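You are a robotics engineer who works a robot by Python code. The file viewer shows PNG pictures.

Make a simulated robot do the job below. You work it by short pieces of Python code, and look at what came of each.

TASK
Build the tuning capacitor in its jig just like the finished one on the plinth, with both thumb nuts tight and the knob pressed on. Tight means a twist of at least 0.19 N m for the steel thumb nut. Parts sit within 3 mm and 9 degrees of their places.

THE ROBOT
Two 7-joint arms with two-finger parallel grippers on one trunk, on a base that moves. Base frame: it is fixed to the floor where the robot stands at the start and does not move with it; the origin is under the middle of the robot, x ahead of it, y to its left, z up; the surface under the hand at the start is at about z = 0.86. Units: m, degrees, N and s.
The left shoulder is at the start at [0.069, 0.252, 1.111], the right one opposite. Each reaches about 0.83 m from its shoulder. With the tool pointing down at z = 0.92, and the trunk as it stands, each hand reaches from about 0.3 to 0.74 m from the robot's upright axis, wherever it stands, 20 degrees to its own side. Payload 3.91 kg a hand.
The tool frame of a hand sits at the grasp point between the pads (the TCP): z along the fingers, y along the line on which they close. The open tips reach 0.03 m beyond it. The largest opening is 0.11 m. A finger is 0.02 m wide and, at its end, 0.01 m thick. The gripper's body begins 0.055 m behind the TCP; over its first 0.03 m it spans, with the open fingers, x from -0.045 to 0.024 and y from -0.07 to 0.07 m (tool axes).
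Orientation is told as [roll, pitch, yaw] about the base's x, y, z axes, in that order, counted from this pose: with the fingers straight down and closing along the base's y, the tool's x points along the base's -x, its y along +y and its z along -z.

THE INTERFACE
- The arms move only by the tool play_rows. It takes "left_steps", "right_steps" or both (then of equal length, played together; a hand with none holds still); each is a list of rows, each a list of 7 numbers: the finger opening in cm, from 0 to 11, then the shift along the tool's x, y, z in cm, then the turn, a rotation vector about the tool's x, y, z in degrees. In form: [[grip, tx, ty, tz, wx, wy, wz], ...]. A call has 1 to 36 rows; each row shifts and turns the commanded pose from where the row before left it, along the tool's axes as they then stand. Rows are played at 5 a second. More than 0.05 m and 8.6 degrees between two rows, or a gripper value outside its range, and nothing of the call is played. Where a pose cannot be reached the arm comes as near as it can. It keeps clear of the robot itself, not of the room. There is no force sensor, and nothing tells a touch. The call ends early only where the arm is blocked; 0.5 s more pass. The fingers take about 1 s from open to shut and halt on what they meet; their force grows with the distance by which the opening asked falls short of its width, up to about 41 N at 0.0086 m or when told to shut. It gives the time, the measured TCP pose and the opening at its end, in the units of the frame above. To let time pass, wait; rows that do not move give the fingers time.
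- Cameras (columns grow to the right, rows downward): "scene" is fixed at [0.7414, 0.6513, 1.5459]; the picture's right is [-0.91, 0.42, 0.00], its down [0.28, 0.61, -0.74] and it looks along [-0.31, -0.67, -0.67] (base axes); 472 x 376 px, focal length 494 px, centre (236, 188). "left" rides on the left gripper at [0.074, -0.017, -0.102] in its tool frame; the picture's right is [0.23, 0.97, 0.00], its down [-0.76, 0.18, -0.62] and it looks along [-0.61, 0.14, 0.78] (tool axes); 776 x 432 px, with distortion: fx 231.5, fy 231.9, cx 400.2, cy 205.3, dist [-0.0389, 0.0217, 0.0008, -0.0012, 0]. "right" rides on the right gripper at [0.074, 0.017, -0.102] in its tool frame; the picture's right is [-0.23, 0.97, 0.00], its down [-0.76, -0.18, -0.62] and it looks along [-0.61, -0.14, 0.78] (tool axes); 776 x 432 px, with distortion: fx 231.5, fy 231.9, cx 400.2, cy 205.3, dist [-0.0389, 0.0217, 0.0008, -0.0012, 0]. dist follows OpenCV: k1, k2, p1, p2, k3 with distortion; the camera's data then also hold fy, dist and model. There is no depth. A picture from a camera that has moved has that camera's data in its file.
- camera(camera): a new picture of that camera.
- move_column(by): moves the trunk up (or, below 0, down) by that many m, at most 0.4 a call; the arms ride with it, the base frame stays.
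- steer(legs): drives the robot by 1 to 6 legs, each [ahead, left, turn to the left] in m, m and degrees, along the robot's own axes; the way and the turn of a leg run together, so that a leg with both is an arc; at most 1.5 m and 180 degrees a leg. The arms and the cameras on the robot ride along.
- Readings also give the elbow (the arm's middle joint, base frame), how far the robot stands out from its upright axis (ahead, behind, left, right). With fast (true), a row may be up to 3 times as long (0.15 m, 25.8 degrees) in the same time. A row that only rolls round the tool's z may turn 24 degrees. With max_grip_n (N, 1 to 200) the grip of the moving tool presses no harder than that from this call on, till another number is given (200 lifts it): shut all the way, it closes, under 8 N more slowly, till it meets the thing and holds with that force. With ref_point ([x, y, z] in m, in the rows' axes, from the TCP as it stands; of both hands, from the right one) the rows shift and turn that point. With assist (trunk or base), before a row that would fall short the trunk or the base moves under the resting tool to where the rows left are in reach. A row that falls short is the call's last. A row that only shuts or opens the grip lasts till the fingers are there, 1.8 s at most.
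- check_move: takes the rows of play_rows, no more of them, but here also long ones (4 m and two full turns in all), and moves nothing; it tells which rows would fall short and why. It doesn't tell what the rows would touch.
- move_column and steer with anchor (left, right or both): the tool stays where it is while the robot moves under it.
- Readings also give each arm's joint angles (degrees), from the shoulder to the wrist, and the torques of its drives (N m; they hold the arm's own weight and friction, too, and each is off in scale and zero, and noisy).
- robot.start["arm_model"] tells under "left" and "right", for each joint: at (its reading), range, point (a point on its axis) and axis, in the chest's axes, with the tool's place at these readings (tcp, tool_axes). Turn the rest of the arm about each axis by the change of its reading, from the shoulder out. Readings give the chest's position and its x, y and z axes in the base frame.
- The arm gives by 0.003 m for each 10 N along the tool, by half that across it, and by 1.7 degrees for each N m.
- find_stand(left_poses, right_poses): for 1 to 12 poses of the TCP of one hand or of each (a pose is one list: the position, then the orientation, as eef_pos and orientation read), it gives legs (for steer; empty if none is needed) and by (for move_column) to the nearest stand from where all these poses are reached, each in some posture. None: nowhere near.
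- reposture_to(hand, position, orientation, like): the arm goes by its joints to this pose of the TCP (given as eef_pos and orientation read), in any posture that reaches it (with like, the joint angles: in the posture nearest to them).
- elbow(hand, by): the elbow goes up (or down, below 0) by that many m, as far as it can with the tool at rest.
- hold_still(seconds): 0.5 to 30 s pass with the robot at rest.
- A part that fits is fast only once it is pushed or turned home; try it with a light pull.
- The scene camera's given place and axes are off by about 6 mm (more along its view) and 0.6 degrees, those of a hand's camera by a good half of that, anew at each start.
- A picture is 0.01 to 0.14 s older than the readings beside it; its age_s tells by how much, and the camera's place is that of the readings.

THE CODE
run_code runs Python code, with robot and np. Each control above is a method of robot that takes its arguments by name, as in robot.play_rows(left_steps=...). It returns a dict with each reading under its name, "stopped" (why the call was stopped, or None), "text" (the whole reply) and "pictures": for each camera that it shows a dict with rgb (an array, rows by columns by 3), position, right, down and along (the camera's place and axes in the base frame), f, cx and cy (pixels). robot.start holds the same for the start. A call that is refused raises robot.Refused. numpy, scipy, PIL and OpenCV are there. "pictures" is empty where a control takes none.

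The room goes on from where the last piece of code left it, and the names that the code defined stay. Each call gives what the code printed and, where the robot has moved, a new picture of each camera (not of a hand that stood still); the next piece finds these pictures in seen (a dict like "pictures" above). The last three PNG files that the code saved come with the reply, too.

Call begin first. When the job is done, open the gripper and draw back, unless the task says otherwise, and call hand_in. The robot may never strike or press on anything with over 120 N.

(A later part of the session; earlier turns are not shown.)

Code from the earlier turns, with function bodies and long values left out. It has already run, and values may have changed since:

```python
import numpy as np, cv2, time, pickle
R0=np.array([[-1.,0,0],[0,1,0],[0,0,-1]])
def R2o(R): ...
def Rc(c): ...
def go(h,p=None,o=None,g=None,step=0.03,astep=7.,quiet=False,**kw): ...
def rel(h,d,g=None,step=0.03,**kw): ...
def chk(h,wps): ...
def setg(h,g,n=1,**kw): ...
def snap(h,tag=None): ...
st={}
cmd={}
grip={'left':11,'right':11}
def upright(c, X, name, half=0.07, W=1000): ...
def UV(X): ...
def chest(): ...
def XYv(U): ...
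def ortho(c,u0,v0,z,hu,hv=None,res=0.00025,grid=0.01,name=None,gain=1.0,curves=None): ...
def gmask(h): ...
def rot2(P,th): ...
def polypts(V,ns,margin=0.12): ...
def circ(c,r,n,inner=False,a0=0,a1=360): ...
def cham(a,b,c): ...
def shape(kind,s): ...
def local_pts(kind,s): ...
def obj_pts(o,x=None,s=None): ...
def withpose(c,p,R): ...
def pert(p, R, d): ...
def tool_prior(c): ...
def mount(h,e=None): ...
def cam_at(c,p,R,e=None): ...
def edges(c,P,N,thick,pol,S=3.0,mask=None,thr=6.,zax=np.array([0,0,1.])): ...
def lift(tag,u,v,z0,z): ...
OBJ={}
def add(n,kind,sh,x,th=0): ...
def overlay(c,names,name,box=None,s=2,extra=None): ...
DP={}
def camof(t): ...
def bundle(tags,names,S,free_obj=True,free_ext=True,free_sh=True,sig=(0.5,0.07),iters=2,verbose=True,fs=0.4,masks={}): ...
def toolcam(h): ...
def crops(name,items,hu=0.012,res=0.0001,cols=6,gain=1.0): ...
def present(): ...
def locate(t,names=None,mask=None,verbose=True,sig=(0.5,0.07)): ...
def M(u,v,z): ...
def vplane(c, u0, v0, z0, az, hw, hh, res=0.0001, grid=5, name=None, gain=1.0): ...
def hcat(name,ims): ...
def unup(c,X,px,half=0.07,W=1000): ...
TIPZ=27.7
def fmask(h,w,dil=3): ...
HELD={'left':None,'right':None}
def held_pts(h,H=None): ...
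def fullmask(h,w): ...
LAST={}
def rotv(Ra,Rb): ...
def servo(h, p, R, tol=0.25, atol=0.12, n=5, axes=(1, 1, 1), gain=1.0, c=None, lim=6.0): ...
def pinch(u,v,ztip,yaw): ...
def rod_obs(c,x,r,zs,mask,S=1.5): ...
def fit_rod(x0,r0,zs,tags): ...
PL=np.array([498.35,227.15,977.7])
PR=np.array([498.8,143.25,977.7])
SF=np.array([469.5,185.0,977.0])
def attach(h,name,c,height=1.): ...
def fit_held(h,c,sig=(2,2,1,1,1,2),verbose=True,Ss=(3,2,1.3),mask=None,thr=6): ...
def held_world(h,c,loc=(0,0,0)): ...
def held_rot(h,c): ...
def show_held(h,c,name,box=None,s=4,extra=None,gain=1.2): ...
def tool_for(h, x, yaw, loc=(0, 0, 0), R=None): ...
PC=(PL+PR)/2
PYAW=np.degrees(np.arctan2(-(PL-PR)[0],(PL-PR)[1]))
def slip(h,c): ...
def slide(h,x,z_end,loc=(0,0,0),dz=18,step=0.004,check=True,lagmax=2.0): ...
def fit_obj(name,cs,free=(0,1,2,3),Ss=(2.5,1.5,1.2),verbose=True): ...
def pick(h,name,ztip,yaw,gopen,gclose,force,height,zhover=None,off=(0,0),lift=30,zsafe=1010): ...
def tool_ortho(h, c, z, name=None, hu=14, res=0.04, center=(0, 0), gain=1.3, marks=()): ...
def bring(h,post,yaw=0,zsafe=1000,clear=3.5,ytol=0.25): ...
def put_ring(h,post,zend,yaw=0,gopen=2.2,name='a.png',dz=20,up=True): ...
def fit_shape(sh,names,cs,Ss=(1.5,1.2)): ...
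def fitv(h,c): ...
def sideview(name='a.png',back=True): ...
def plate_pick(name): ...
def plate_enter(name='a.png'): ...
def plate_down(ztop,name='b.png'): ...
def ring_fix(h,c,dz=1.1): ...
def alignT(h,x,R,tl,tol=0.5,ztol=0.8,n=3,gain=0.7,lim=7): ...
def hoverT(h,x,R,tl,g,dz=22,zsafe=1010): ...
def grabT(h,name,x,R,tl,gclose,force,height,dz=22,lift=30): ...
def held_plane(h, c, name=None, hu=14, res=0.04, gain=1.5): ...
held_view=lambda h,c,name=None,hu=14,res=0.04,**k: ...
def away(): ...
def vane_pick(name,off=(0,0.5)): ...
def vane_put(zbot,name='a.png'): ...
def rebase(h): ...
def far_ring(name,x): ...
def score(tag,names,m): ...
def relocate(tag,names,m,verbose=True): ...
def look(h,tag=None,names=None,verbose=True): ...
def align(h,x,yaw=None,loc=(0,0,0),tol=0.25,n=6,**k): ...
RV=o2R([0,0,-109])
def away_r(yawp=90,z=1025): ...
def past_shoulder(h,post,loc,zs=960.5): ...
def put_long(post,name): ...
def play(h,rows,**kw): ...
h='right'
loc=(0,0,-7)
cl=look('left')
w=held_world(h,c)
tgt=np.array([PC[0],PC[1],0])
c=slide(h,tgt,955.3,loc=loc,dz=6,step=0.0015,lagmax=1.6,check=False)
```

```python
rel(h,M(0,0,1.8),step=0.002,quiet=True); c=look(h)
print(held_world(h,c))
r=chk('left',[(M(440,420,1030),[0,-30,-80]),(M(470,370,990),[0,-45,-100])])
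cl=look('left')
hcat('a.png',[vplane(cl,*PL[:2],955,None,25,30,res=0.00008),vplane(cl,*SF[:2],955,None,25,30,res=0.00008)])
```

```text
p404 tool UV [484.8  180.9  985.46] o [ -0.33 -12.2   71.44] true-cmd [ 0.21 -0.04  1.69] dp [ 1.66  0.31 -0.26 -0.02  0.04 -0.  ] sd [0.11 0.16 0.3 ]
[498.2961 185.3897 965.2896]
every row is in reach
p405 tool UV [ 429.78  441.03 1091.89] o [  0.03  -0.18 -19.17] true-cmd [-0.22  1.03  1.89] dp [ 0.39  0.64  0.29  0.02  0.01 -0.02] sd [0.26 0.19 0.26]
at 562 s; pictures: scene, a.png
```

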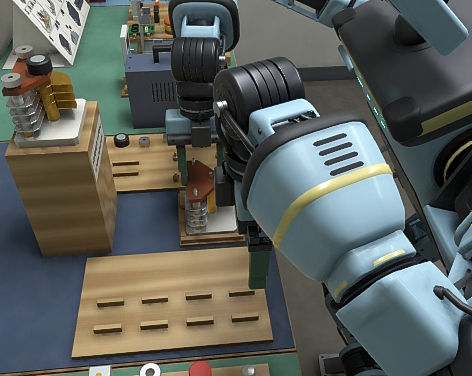

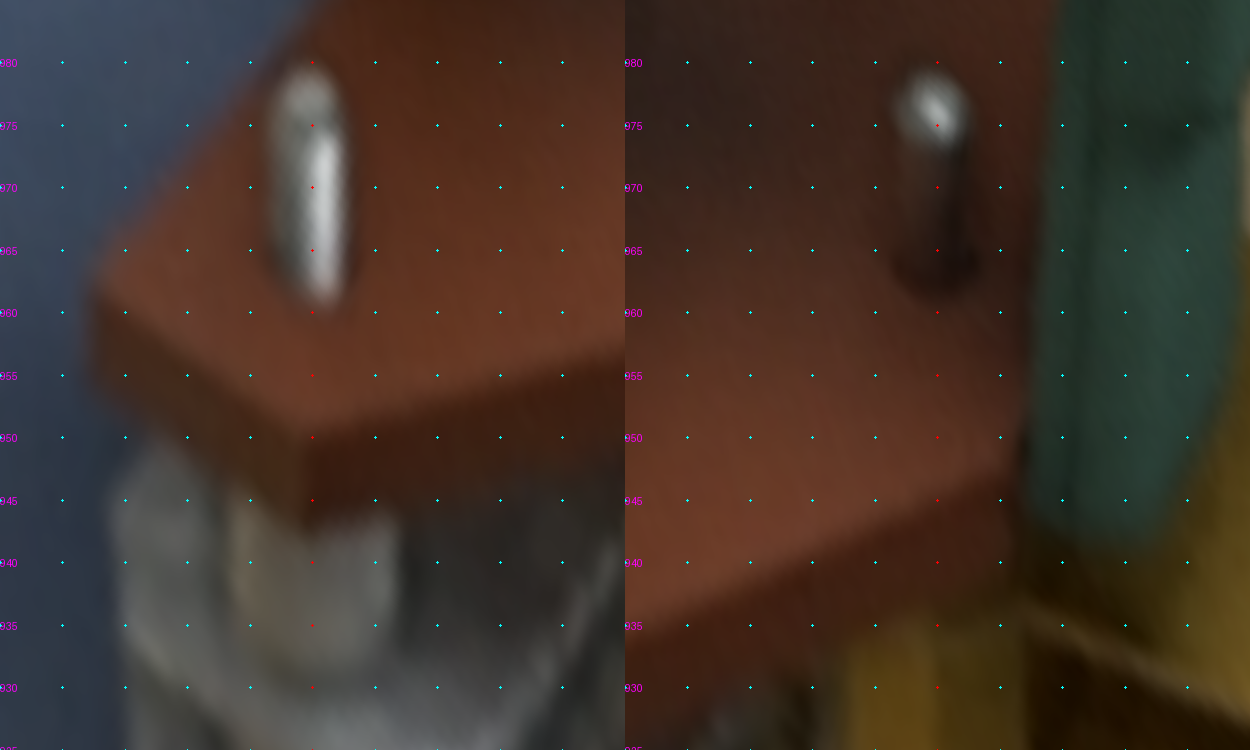

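```python
setg(h,6.6); HELD[h]=None; OBJ['B4']['gone']=True
rel(h,M(0,0,1030+TIPZ-UV(cmd[h][0])[2]*1000),step=0.015); cE=look(h)
OBJ['Ej']['x']=np.array([PC[0],PC[1],964,PYAW]); fit_obj('Ej',[cE])
go(h,M(500,20,1085),[0,0,-270],quiet=True)
go(h,M(490,20,1085),[0,0,-190],quiet=True)
go(h,M(490,0,1085),[0,0,-109],quiet=True)
SV=[(M(440,400,1040),[0,-30,-70]),(M(445,300,1000),[0,-52,-82]),(M(450,290,950),[0,-52,-82])]
r=chk('left',SV)
if 'every' in r['text']:
    for p_,o_ in SV: go('left',p_,o_,quiet=True)
    cl=look('left','sv1'); upright(cl,M(490,185,945),'a.png',0.065)
```

```text
right t=562.3 [0.5163 0.0139 0.9823] [-0.4, -12.2, 71.9] w 0.0661 err mm [-0.8  0.6 -1.5] deg [-0.1 -0.2  0.2]
right t=563.7 [0.5159 0.0121 1.057 ] [-0.4, -12.3, 71.9] w 0.0661 err mm [-1.2 -1.2 -0.7] deg [-0.  -0.2  0.2]
p406 tool UV [ 484.63  180.09 1056.77] o [ -0.34 -12.25  71.98] true-cmd [ 0.05 -0.85 -0.93] dp [ 0.76  0.5  -0.7  -0.04  0.01  0.03] sd [0.22 0.21 0.24]
Ej fit [498.41 187.13 961.37   0.66] moved [-0.16  1.93 -2.63  0.35] n 40 med 0.06
every row is in reach
sv1 tool UV [448.65 289.38 951.01] o [ -0.32 -51.92 -81.81] true-cmd [-1.35 -0.62  1.01] dp [-0.79 -0.61 -1.02 -0.09  0.12 -0.07] sd [0.4  0.3  0.19]
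at 575 s; pictures: scene, right, left, a.png
```

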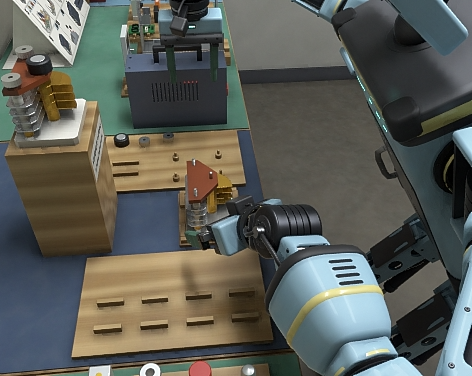

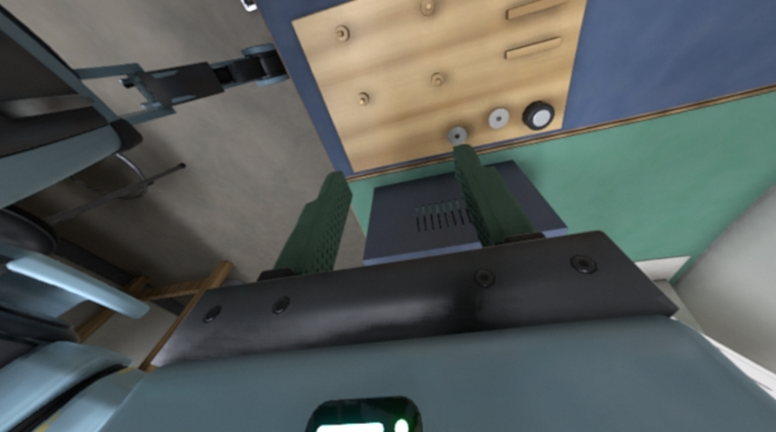

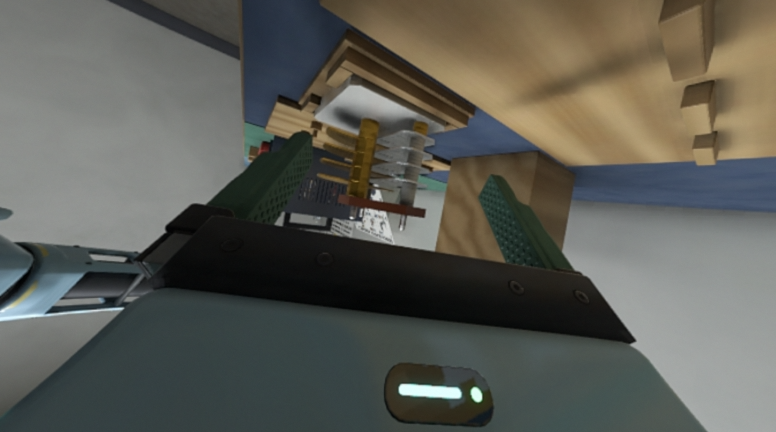

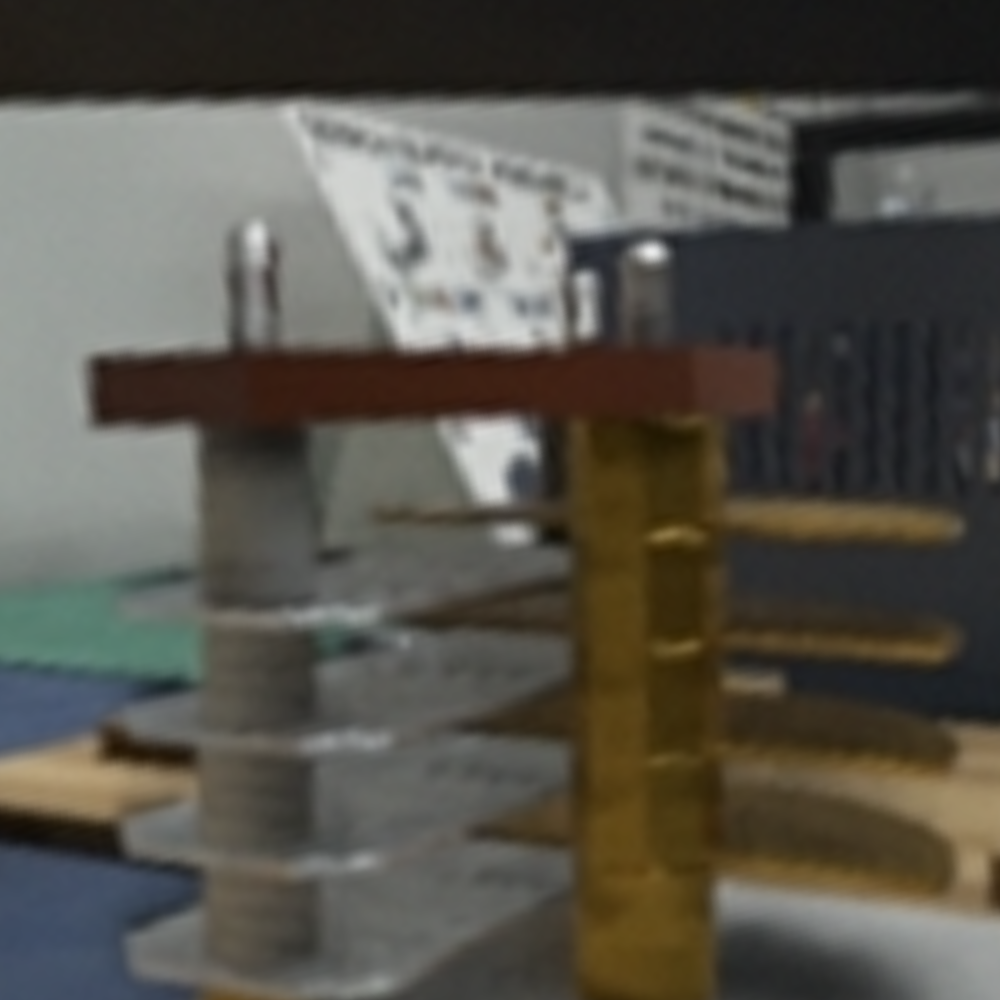

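```python
hcat('b.png',[vplane(cl,*PL[:2],960,None,25,30,res=0.00008),vplane(cl,*SF[:2],960,None,25,30,res=0.00008)])
go('left',M(440,315,962),[0,-52,-82],quiet=True)
h='right'; rebase(h)
go(h,M(540,-30,1070),RV,g=3.7,quiet=True)
xn=np.array([552.96,-62.8,884.7]); TLN=[0,0.75,18.3]
c=hoverT(h,xn,RV,TLN,3.7,dz=22,zsafe=1040); print(st['right_joint angles'])
crops('a.png',[(c,*xn),(c,606.56,-51.3,884.7),(c,657.8,-61.06,888.3)],cols=3,hu=0.02,res=0.00008)
```

```text
alignT p409 err [ 1.45 -0.09  0.5 ] ang [ 0.29  0.09 -0.09]
  alignT p410 err [-0.29  0.13  0.31] ang [ 0.26  0.08 -0.14]
[122.4, 46.5, -93.9, 100.8, -88.2, 88.2, -36.4]
at 580 s; pictures: scene, right, left, b.png, a.png
```

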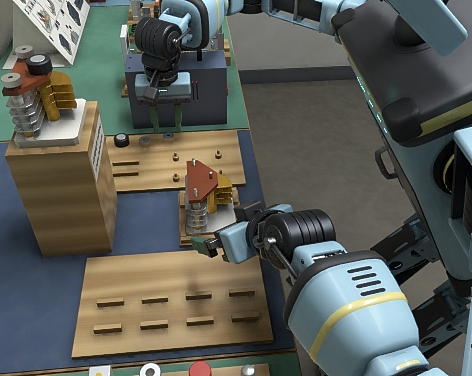

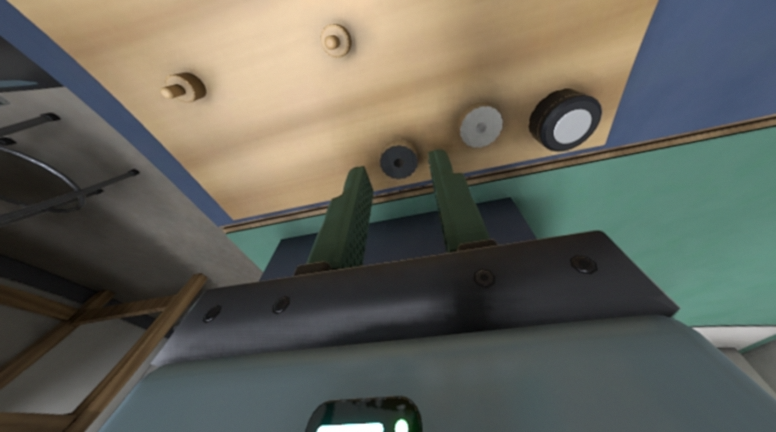

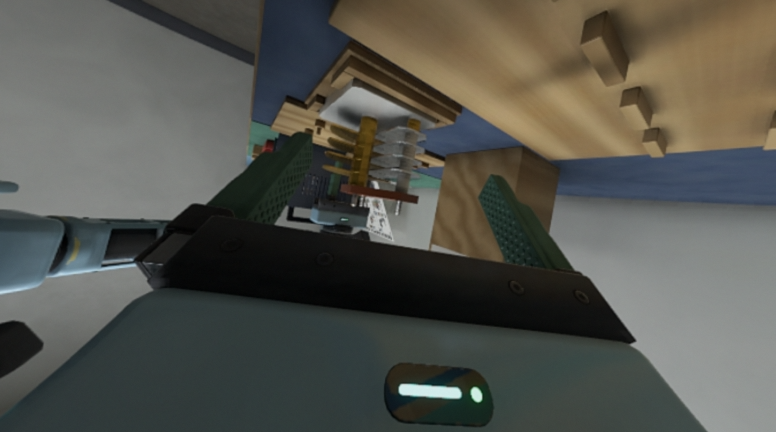

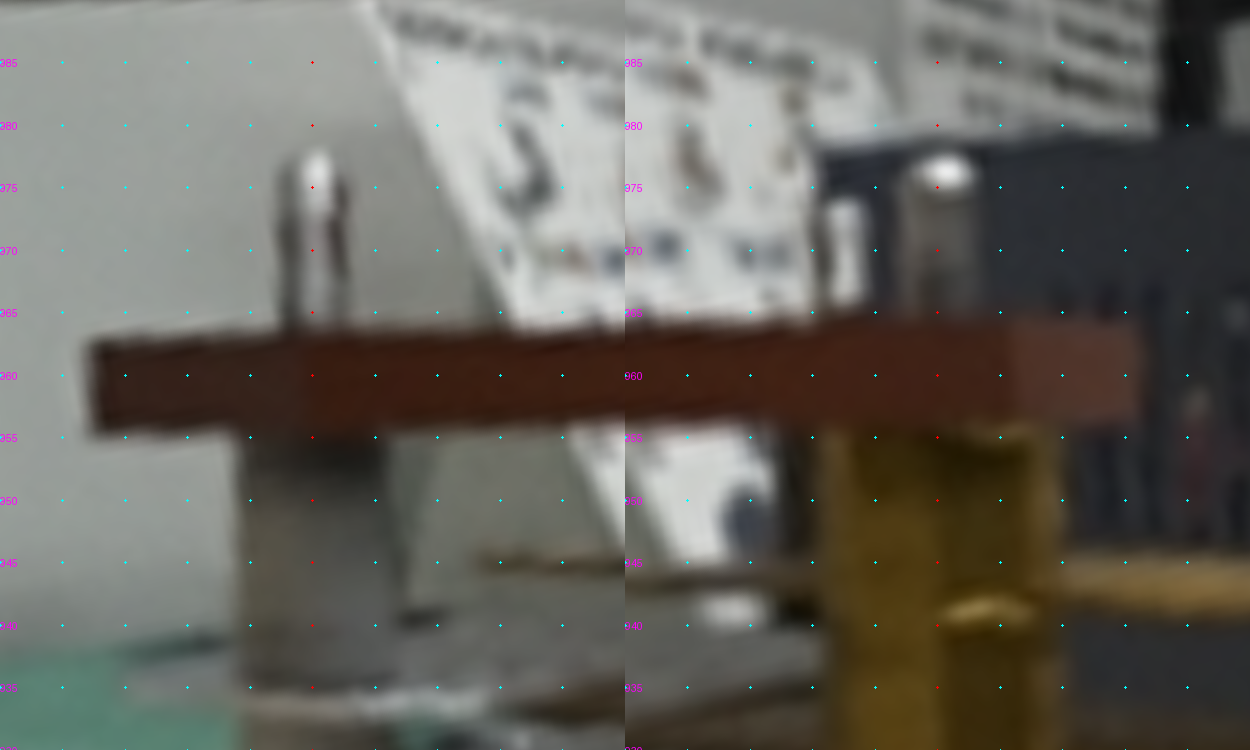

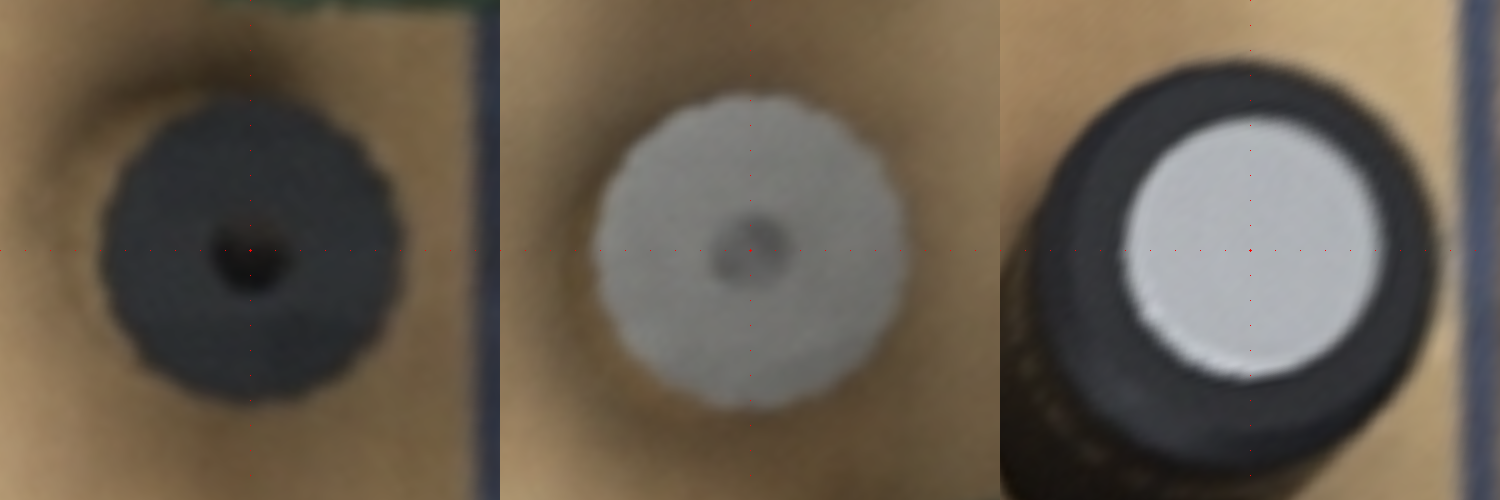

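```python
def nut_grab(name,xn,dz=22):
    h='right'
    rel(h,M(0,0,-dz+LAST[h]['e'][2]*0.7),step=0.005,quiet=True)
    for i in range(10):
        c=look(h,verbose=False); pt,Rt=c['tool']; e=xn-UV(pt+Rt@np.array(TLN)/1000)*1000; print('  ',c['tag'],e.round(2))
        assert np.abs(e).max()<5
        if abs(e[1])<0.25 and abs(e[0])<0.9 and abs(e[2])<0.8: break
        rel(h,M(*(e*0.6)),quiet=True)
    setg(h,1.2,max_grip_n=15)
    c=look(h,names=[n for n in present() if n!=name]); OBJ[name]['x'][:3]=xn; attach(h,name,c,14.2); print('attached',HELD[h]['t'].round(2))
    rel(h,M(0,0,30),step=0.006,quiet=True); c=look(h); HELD[h]['t'][1]=0.75
    return c
c=nut_grab('NB',xn)
i0=held_view(h,c,None,hu=20,res=0.06)
fit_held(h,c,(0.7,0.15,0.1,0.1,0.1,0.1),Ss=(2,1.3),thr=3)
hcat('a.png',[i0,held_view(h,c,None,hu=20,res=0.06)])
```

```text
p411 [-0.66  1.56  0.28]
   p412 [-0.76  0.72  0.25]
   p413 [ 0.21 -0.44  0.2 ]
   p414 [-0.78 -0.53  0.17]
   p415 [ 0.18  0.19 -0.8 ]
right t=585.5 [ 0.5032 -0.239   0.9049] [0.2, -0.2, -108.9] w 0.0236 err mm [ 1.5 -0.6  0.8] deg [-0.3 -0.1  0.1]
p416 tool UV [552.04 -63.02 903.9 ] o [   0.19   -0.19 -108.9 ] true-cmd [ 0.01 -0.95 -0.21] dp [-1.28 -0.14 -1.11 -0.05 -0.01  0.02] sd [0.1  0.11 0.07]
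attached [ 0.29  0.86 19.2 ]
p417 tool UV [552.24 -62.64 933.41] o [   0.13   -0.22 -108.94] true-cmd [ 0.21 -0.56 -0.71] dp [-1.36  0.28  0.05 -0.02  0.01  0.  ] sd [0.12 0.13 0.08]
held t [ 0.24  0.76 19.2 ] d [-0.05  0.01  0.   -0.   -0.    0.  ] n 6 med 0.08 sd [0.24 0.14 0.1  0.1  0.1  0.1 ]
at 587 s; pictures: scene, right, a.png
```

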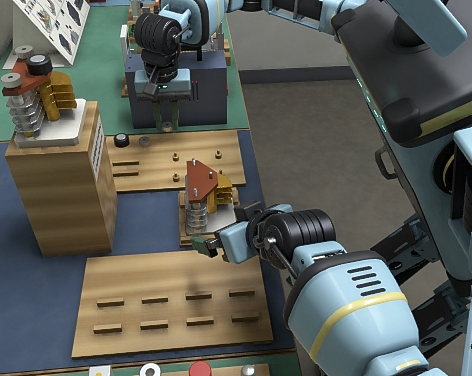

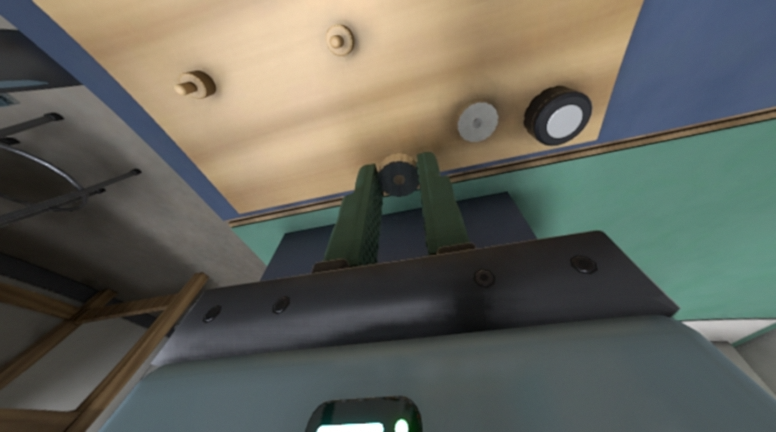

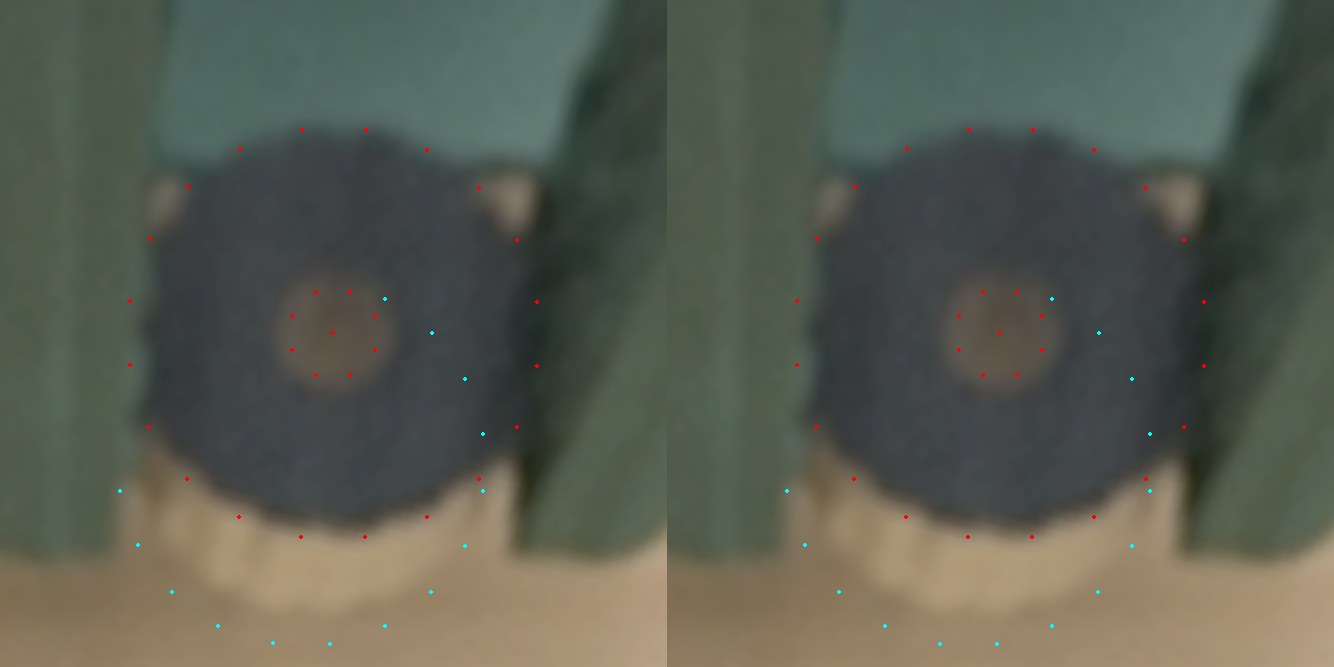

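```python
HELD[h]['t'][:2]=[0.2,0.7]
away_r(); loc=(0,0,-14.2); PLn=PL+[0,0.1,0]; PRn=PR+[0,0.1,0]
c=bring(h,PLn,90,ytol=1)
OBJ['Ej']['x']=np.array([PC[0],PC[1],963.5,PYAW]); fit_obj('Ej',[c],free=(0,1,3))
cl=look('left','obs0')
def obs(post,hw=22,res=0.1e-3):
    cc=snap('left','tmp'); cc=withpose(cc,cl['position'],Rc(cl)); return vplane(cc,*post[:2],978,None,hw,25,res=res,gain=1.4)
ims=[obs(PL)]
for k in range(3):
    z0=held_world(h,c,loc)[2]; rel(h,M(0,0,-2.5),step=0.00125,quiet=True)
    c=look(h,verbose=False); w=held_world(h,c,loc); print('nut bottom',(w-PLn).round(2),'true-cmd',(UV(c['tool'][0]-cmd[h][0])*1000).round(1),'lag %.1f'%(w[2]-z0+2.5),st['right_joint torques'])
    ims.append(obs(PL))
    if w[2]-z0+2.5>1.3: break
hcat('a.png',ims)
```

```text
align p419 err [-0.78  2.39 -0.64] ang [ 0.    0.19 -0.06]
  align p420 err [-0.07  0.94 -0.56] ang [-0.02  0.17 -0.04]
  align p421 err [-0.03 -0.08 -0.44] ang [-0.03  0.19 -0.05]
Ej fit [498.3  185.57 963.5    0.59] moved [-0.27  0.37  0.    0.29] n 24 med 0.07
obs0 tool UV [439.05 314.18 962.15] o [ -0.25 -51.93 -81.74] true-cmd [-0.95 -0.82  0.15] dp [-0.1   0.15 -0.98 -0.11  0.12  0.01] sd [0.36 0.31 0.19]
nut bottom [0.18 1.23 0.75] true-cmd [ 0.7 -1.1 -0.4] lag 0.8 [17.95, 0.11, 6.61, -0.06, -0.07, -0.13, -0.13]
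nut bottom [ 0.15  0.69 -1.83] true-cmd [ 0.6 -1.7 -0.5] lag -0.1 [17.98, 1.21, 7.05, 0.7, -0.09, -0.18, -0.14]
nut bottom [ 0.28  0.94 -2.63] true-cmd [ 0.8 -1.4  1.2] lag 1.7 [15.78, -1.16, 5.52, 0.19, -0.19, -0.71, -0.14]
at 598 s; pictures: scene, right, a.png
```

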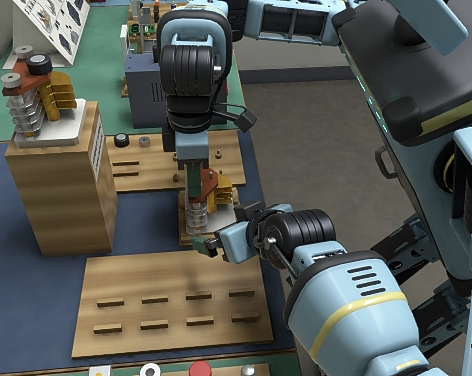

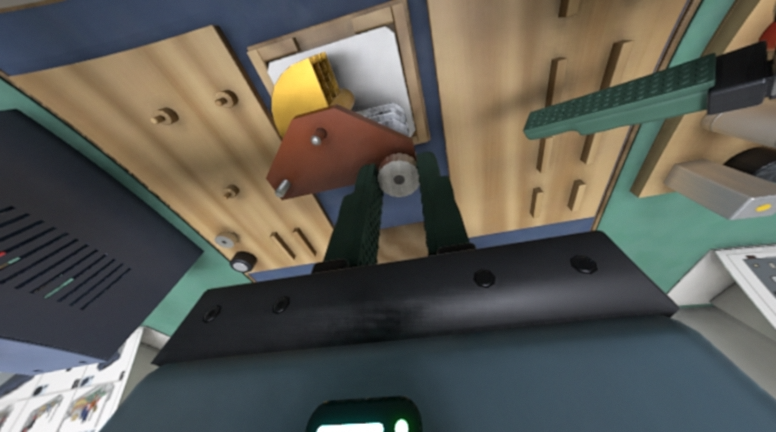

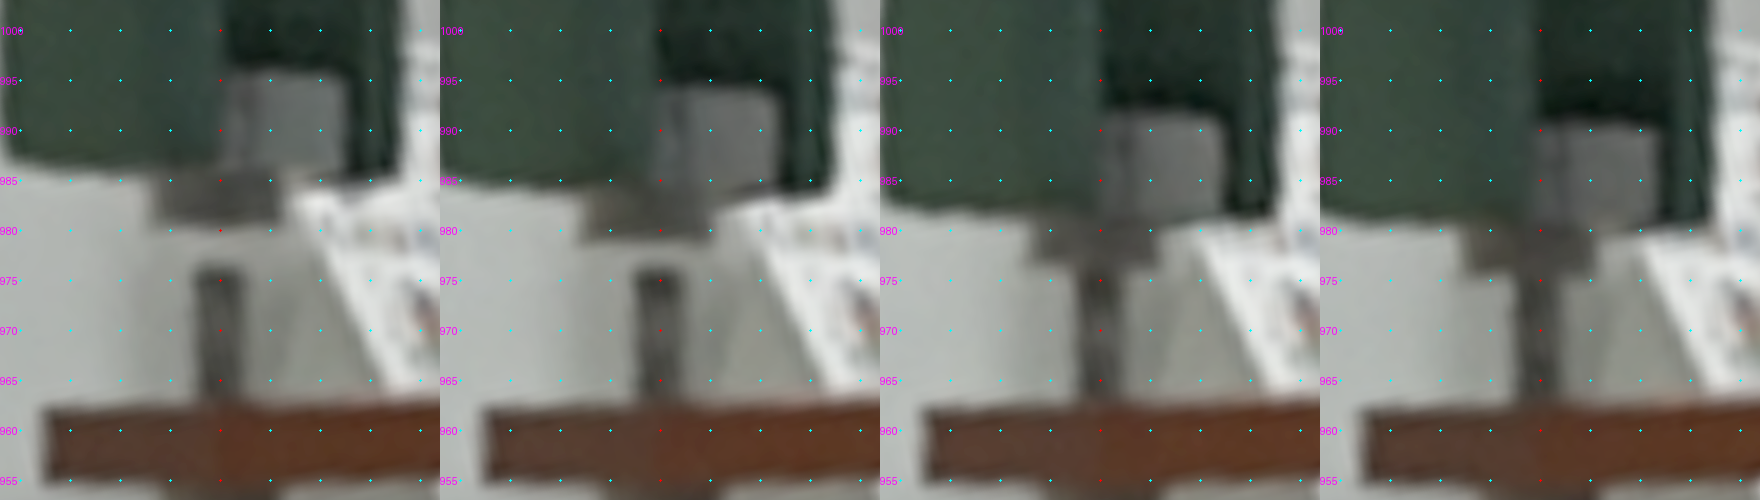

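```python
rel(h,M(0,0,2.6),step=0.002,quiet=True)
c=align(h,[PLn[0],PLn[1],976.6],None,loc,tol=0.3,ztol=0.9,n=6)
ims=[obs(PL)]
for k in range(3):
    z0=held_world(h,c,loc)[2]; e=PLn[:2]-held_world(h,c,loc)[:2]; rel(h,M(e[0]*0.5,e[1]*0.5,-2.0),step=0.001,quiet=True)
    c=look(h,verbose=False); w=held_world(h,c,loc); tc_=(UV(c['tool'][0]-cmd[h][0])*1000); print('nut bottom',(w-PLn).round(2),'true-cmd',tc_.round(1),'lag %.1f'%(w[2]-z0+2.0),st['right_joint torques'])
    ims.append(obs(PL))
    if tc_[2]>0.9: break
hcat('a.png',ims)
```

```text
align p426 err [-0.17 -1.92  1.  ] ang [0. 0. 0.]
  align p427 err [-0.07 -0.06 -0.06] ang [0. 0. 0.]
nut bottom [ 0.19  1.17 -2.45] true-cmd [0.8 0.2 0.1] lag 0.6 [17.15, 0.52, 6.74, 0.47, -0.11, -0.3, -0.13]
nut bottom [ 0.05 -0.06 -6.41] true-cmd [ 0.8 -0.5 -1.9] lag -2.0 [17.9, 0.98, 6.89, 0.8, -0.11, -0.2, -0.13]
nut bottom [ 0.55 -0.22 -8.02] true-cmd [ 1.3 -0.7 -1.5] lag 0.4 [18.16, 1.01, 7.0, 0.31, -0.16, -0.18, -0.1]
at 602 s; pictures: scene, right, a.png
```

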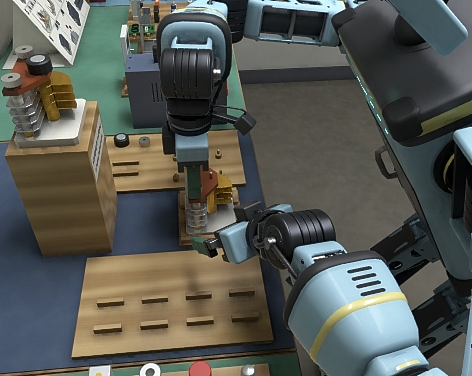

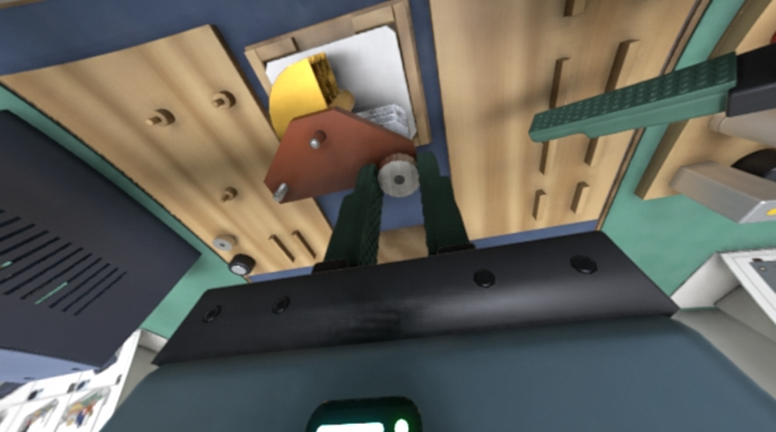

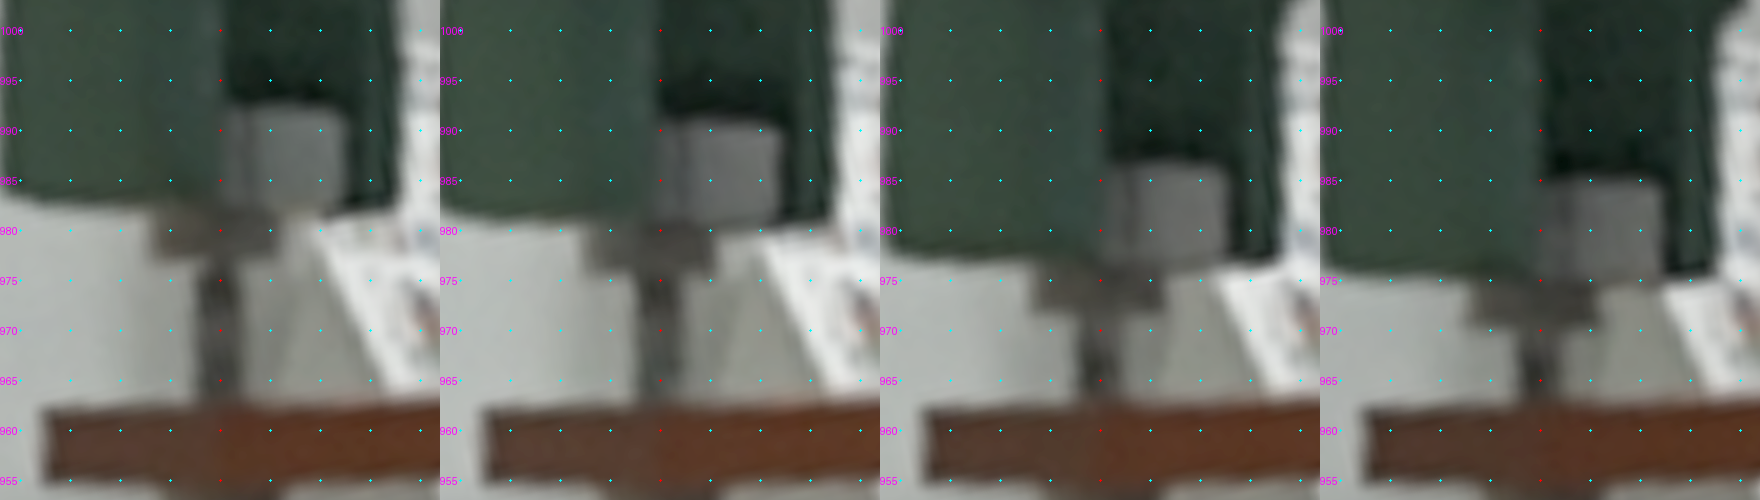

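```python
ims=[]
for k in range(6):
    z0=held_world(h,c,loc)[2]; e=PLn[:2]-held_world(h,c,loc)[:2]; rel(h,M(e[0]*0.5,e[1]*0.5,-1.5),step=0.001,quiet=True)
    c=look(h,verbose=False); w=held_world(h,c,loc); tc_=(UV(c['tool'][0]-cmd[h][0])*1000); print('nut bottom z %.2f'%w[2],(w-PLn)[:2].round(2),'true-cmd',tc_.round(1),st['right_joint torques'])
    ims.append(obs(PL,18))
    if tc_[2]>0.6: break
hcat('a.png',ims)
```

```text
nut bottom z 968.47 [ 0.62 -0.29] true-cmd [ 1.7 -0.9 -1.2] [18.15, 0.95, 7.0, 0.56, -0.07, -0.17, -0.14]
nut bottom z 966.66 [-0.07 -0.17] true-cmd [ 1.3 -0.9 -1.5] [18.13, 0.14, 6.93, 0.22, -0.01, 0.0, -0.15]
nut bottom z 966.62 [-0.1  -0.18] true-cmd [ 1.2 -1.  -0. ] [16.82, 0.25, 6.35, 0.62, -0.11, -0.33, -0.12]
nut bottom z 966.36 [-0.07 -0.19] true-cmd [ 1.1 -1.1  1.2] [15.78, 0.23, 4.99, 1.02, 0.04, -0.2, -0.05]
at 605 s; pictures: scene, right, a.png
```

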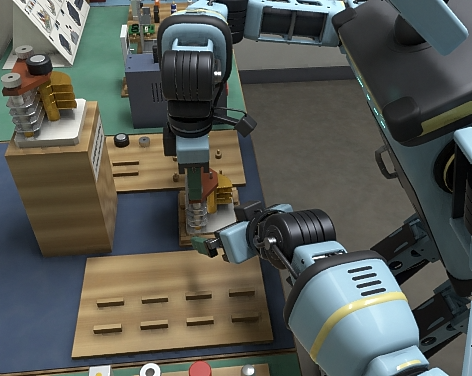

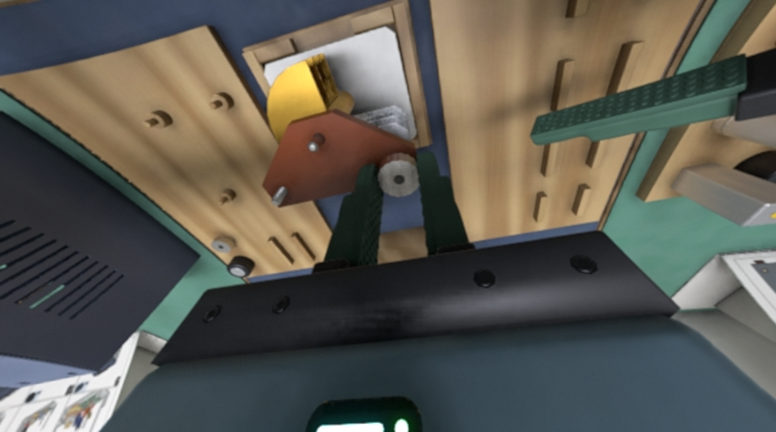

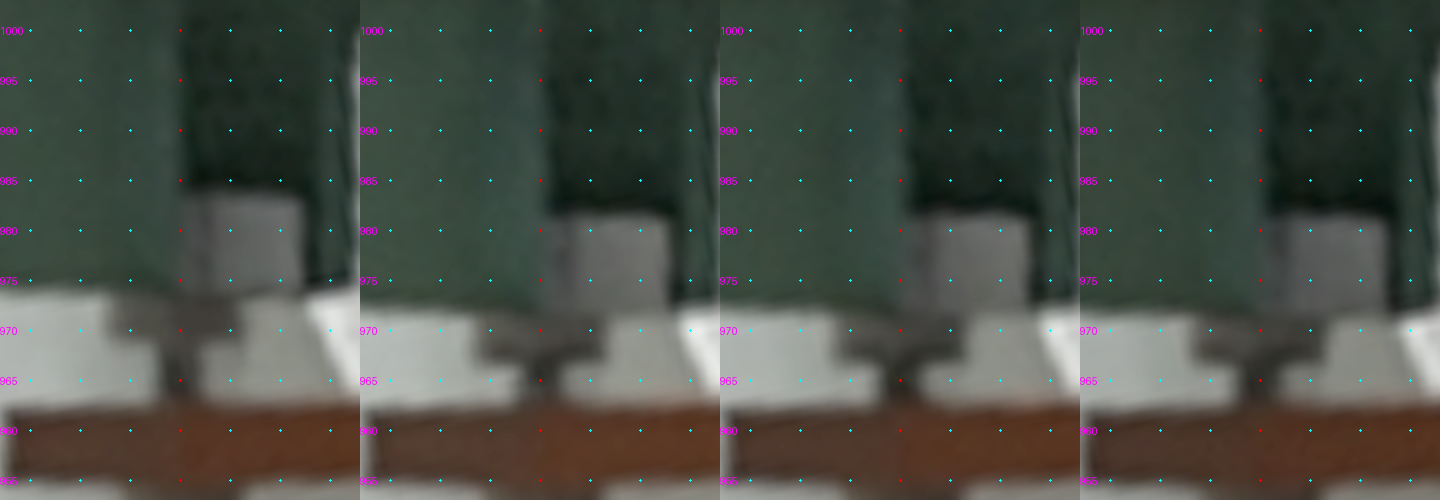

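```python
def turn(h,deg,dz=0.0,per=8.0,g=None,**kw):
    n=int(np.ceil(abs(deg)/per-1e-9)); g=grip[h] if g is None else g
    return play(h,[[g,0,0,dz/10/n,0,0,deg/n]]*n,**kw)
def nutstat(post,loc=(0,0,-14.2)):
    c=look('right',verbose=False); w=held_world('right',c,loc); p,R=c['tool']
    print('yaw %.0f'%R2o(R)[2],'z %.2f'%w[2],'xy',(w-post)[:2].round(2),'true-cmd',(UV(p-cmd['right'][0])*1000).round(1),'rot',rotv(R,cmd['right'][1]).round(2),'tq',st['right_joint torques'],'q7',st['right_joint angles'][6],'w',st['right_grip_width'],'dp',DP[c['tag']][:3].round(1))
    return c
rel(h,M(0,0,1.0),quiet=True); c=nutstat(PLn); ims=[obs(PL,18)]
for k in range(3):
    turn(h,80,0.22); c=nutstat(PLn); ims.append(obs(PL,18))
hcat('a.png',ims)
```

```text
yaw -19 z 966.40 xy [-0.05 -0.21] true-cmd [ 1.1 -1.1  0.2] rot [ 0.02 -0.32 -0.03] tq [16.13, 0.2, 5.21, 0.43, 0.03, -0.16, -0.14] q7 -97.2 w 0.0236 dp [-0.2 -1.1 -1.4]
yaw -99 z 966.39 xy [ 0.04 -0.29] true-cmd [ 0.5 -0.6  0.4] rot [-0.32  0.02  0.01] tq [16.1, -0.3, 6.13, -0.03, 0.0, -0.69, -0.09] q7 -17.6 w 0.0236 dp [ 0.5  0.6 -1.2]
yaw -179 z 965.79 xy [-0.33 -0.74] true-cmd [ 0.2 -0.3  0.1] rot [-0.24 -0.15 -0.18] tq [17.64, 0.56, 5.68, -0.09, -0.28, -0.39, -0.1] q7 61.9 w 0.0236 dp [-0.5  0.6 -1.2]
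yaw 101 z 965.20 xy [-0.81 -0.17] true-cmd [ 0.6  0.1 -0.3] rot [-0.   -0.29 -0.07] tq [18.09, 1.36, 6.16, -1.38, -0.09, 0.09, -0.06] q7 140.4 w 0.0236 dp [-0.4  0.3 -1. ]
at 612 s; pictures: scene, right, a.png
```

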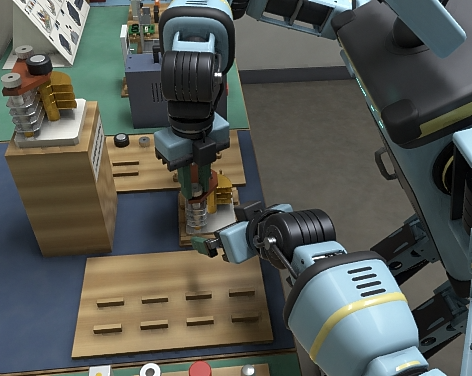

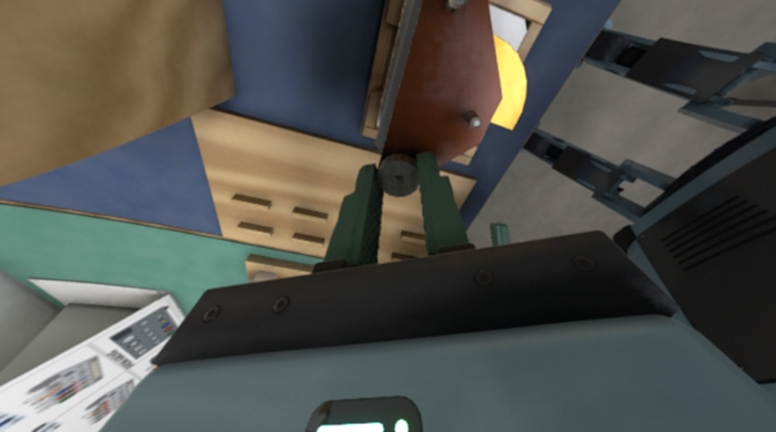

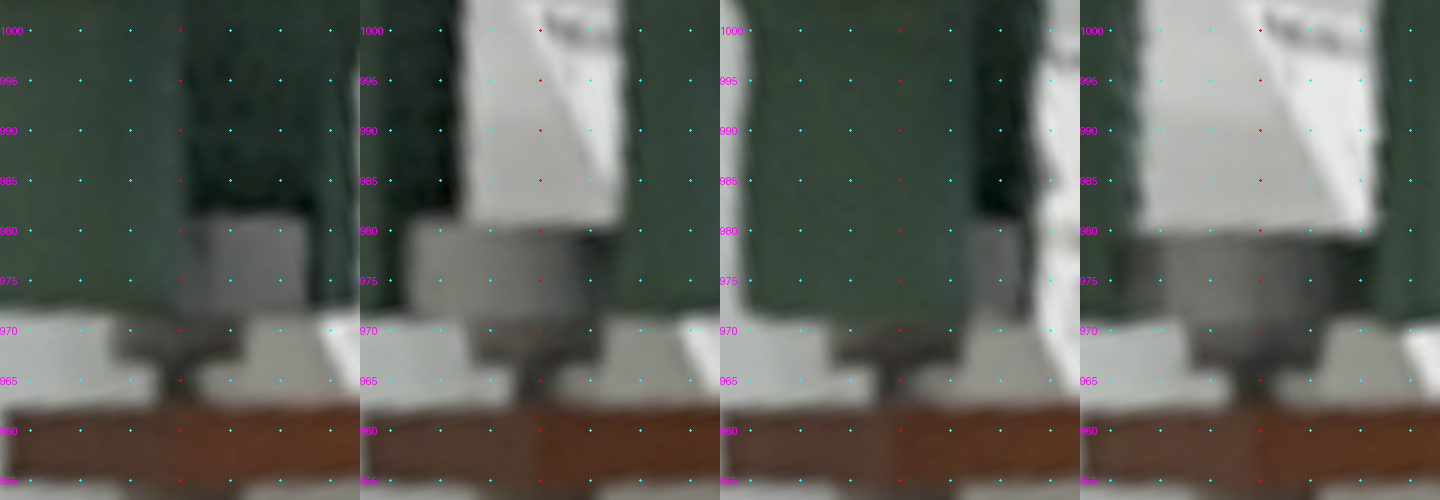

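```python
def regrip(post,ztop,yaw0=35,force=15):
    h='right'; HELD[h]=None; setg(h,3.4)
    back=st['right_joint angles'][6]-(-97.2-(yaw0+19)); turn(h,-back,per=20)
    for i in range(7):
        c=look(h,verbose=False); pt,Rt=c['tool']; e=np.array([post[0],post[1],ztop])-UV(pt+Rt@np.array([0,0.75,19.0])/1000)*1000
        assert np.abs(e).max()<5
        if np.hypot(*e[:2])<0.45 and abs(e[2])<0.7: break
        rel(h,M(*(e*0.6)),quiet=True)
    print('regrip err',e.round(2),'tilt',R2o(Rt).round(2))
    setg(h,1.2,max_grip_n=force)
    HELD[h]=dict(name='N',kind='nut',sh='nutB',R=R0.copy(),t=np.array([0,0.75,19.0-e[2]]),h=14.2)
    return nutstat(post)
c=regrip(PLn,979.4); ims=[obs(PL,16)]
for k in range(4):
    turn(h,76,0.3); c=nutstat(PLn); ims.append(obs(PL,16))
    if abs(st['right_joint torques'][6]+0.1)>0.15: break
hcat('a.png',ims)
```

```text
right t=613.0 [0.5454 0.052  0.9993] [-0.5, -0.1, 101.1] w 0.0342 err mm [ 1.3 -1.1  0.4] deg [ 0.1 -0.2 -0. ]
regrip err [ 0.03  0.41 -0.71] tilt [-0.18 -0.29 32.86]
right t=621.2 [0.5451 0.0527 0.9993] [-0.1, -0.3, 32.9] w 0.0233 err mm [ 0.1 -0.2  0.2] deg [-0.  -0.1  0.1]
yaw 33 z 964.92 xy [-0.09  0.  ] true-cmd [ 0.6 -0.8 -0.2] rot [-0.1  -0.04  0.07] tq [18.58, 0.55, 6.91, -0.09, -0.51, -0.08, -0.18] q7 -149.2 w 0.0233 dp [ 0.1 -0.7 -0.1]
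yaw -43 z 964.67 xy [0.48 0.06] true-cmd [ 0.4 -1.  -0.2] rot [0.02 0.1  0.25] tq [18.89, 1.27, 7.0, -0.21, -0.6, -0.32, -0.15] q7 -73.4 w 0.0232 dp [-0.5 -0.6 -0.6]
yaw -119 z 964.97 xy [ 1.08 -0.09] true-cmd [ 0.5 -0.1  0.4] rot [-0.37  0.02  0.21] tq [19.71, -0.19, 8.12, 0.1, -0.19, -0.73, -0.08] q7 2.6 w 0.0233 dp [ 0.4  0.7 -0.3]
yaw 165 z 964.47 xy [ 0.23 -0.61] true-cmd [ 0.2 -0.1  0.2] rot [-0.28 -0.24 -0.2 ] tq [18.47, 0.56, 6.64, 0.44, -0.04, -0.11, -0.11] q7 78.6 w 0.0233 dp [ 0.6  0.1 -0.1]
yaw 89 z 964.24 xy [-0.35 -0.34] true-cmd [ 0.5 -0.3  0.3] rot [-0.34 -0.04  0.18] tq [19.45, 1.62, 6.98, -1.23, -0.65, -0.09, -0.12] q7 153.7 w 0.0233 dp [ 0.1 -0.1 -0.9]
at 631 s; pictures: scene, right, a.png
```

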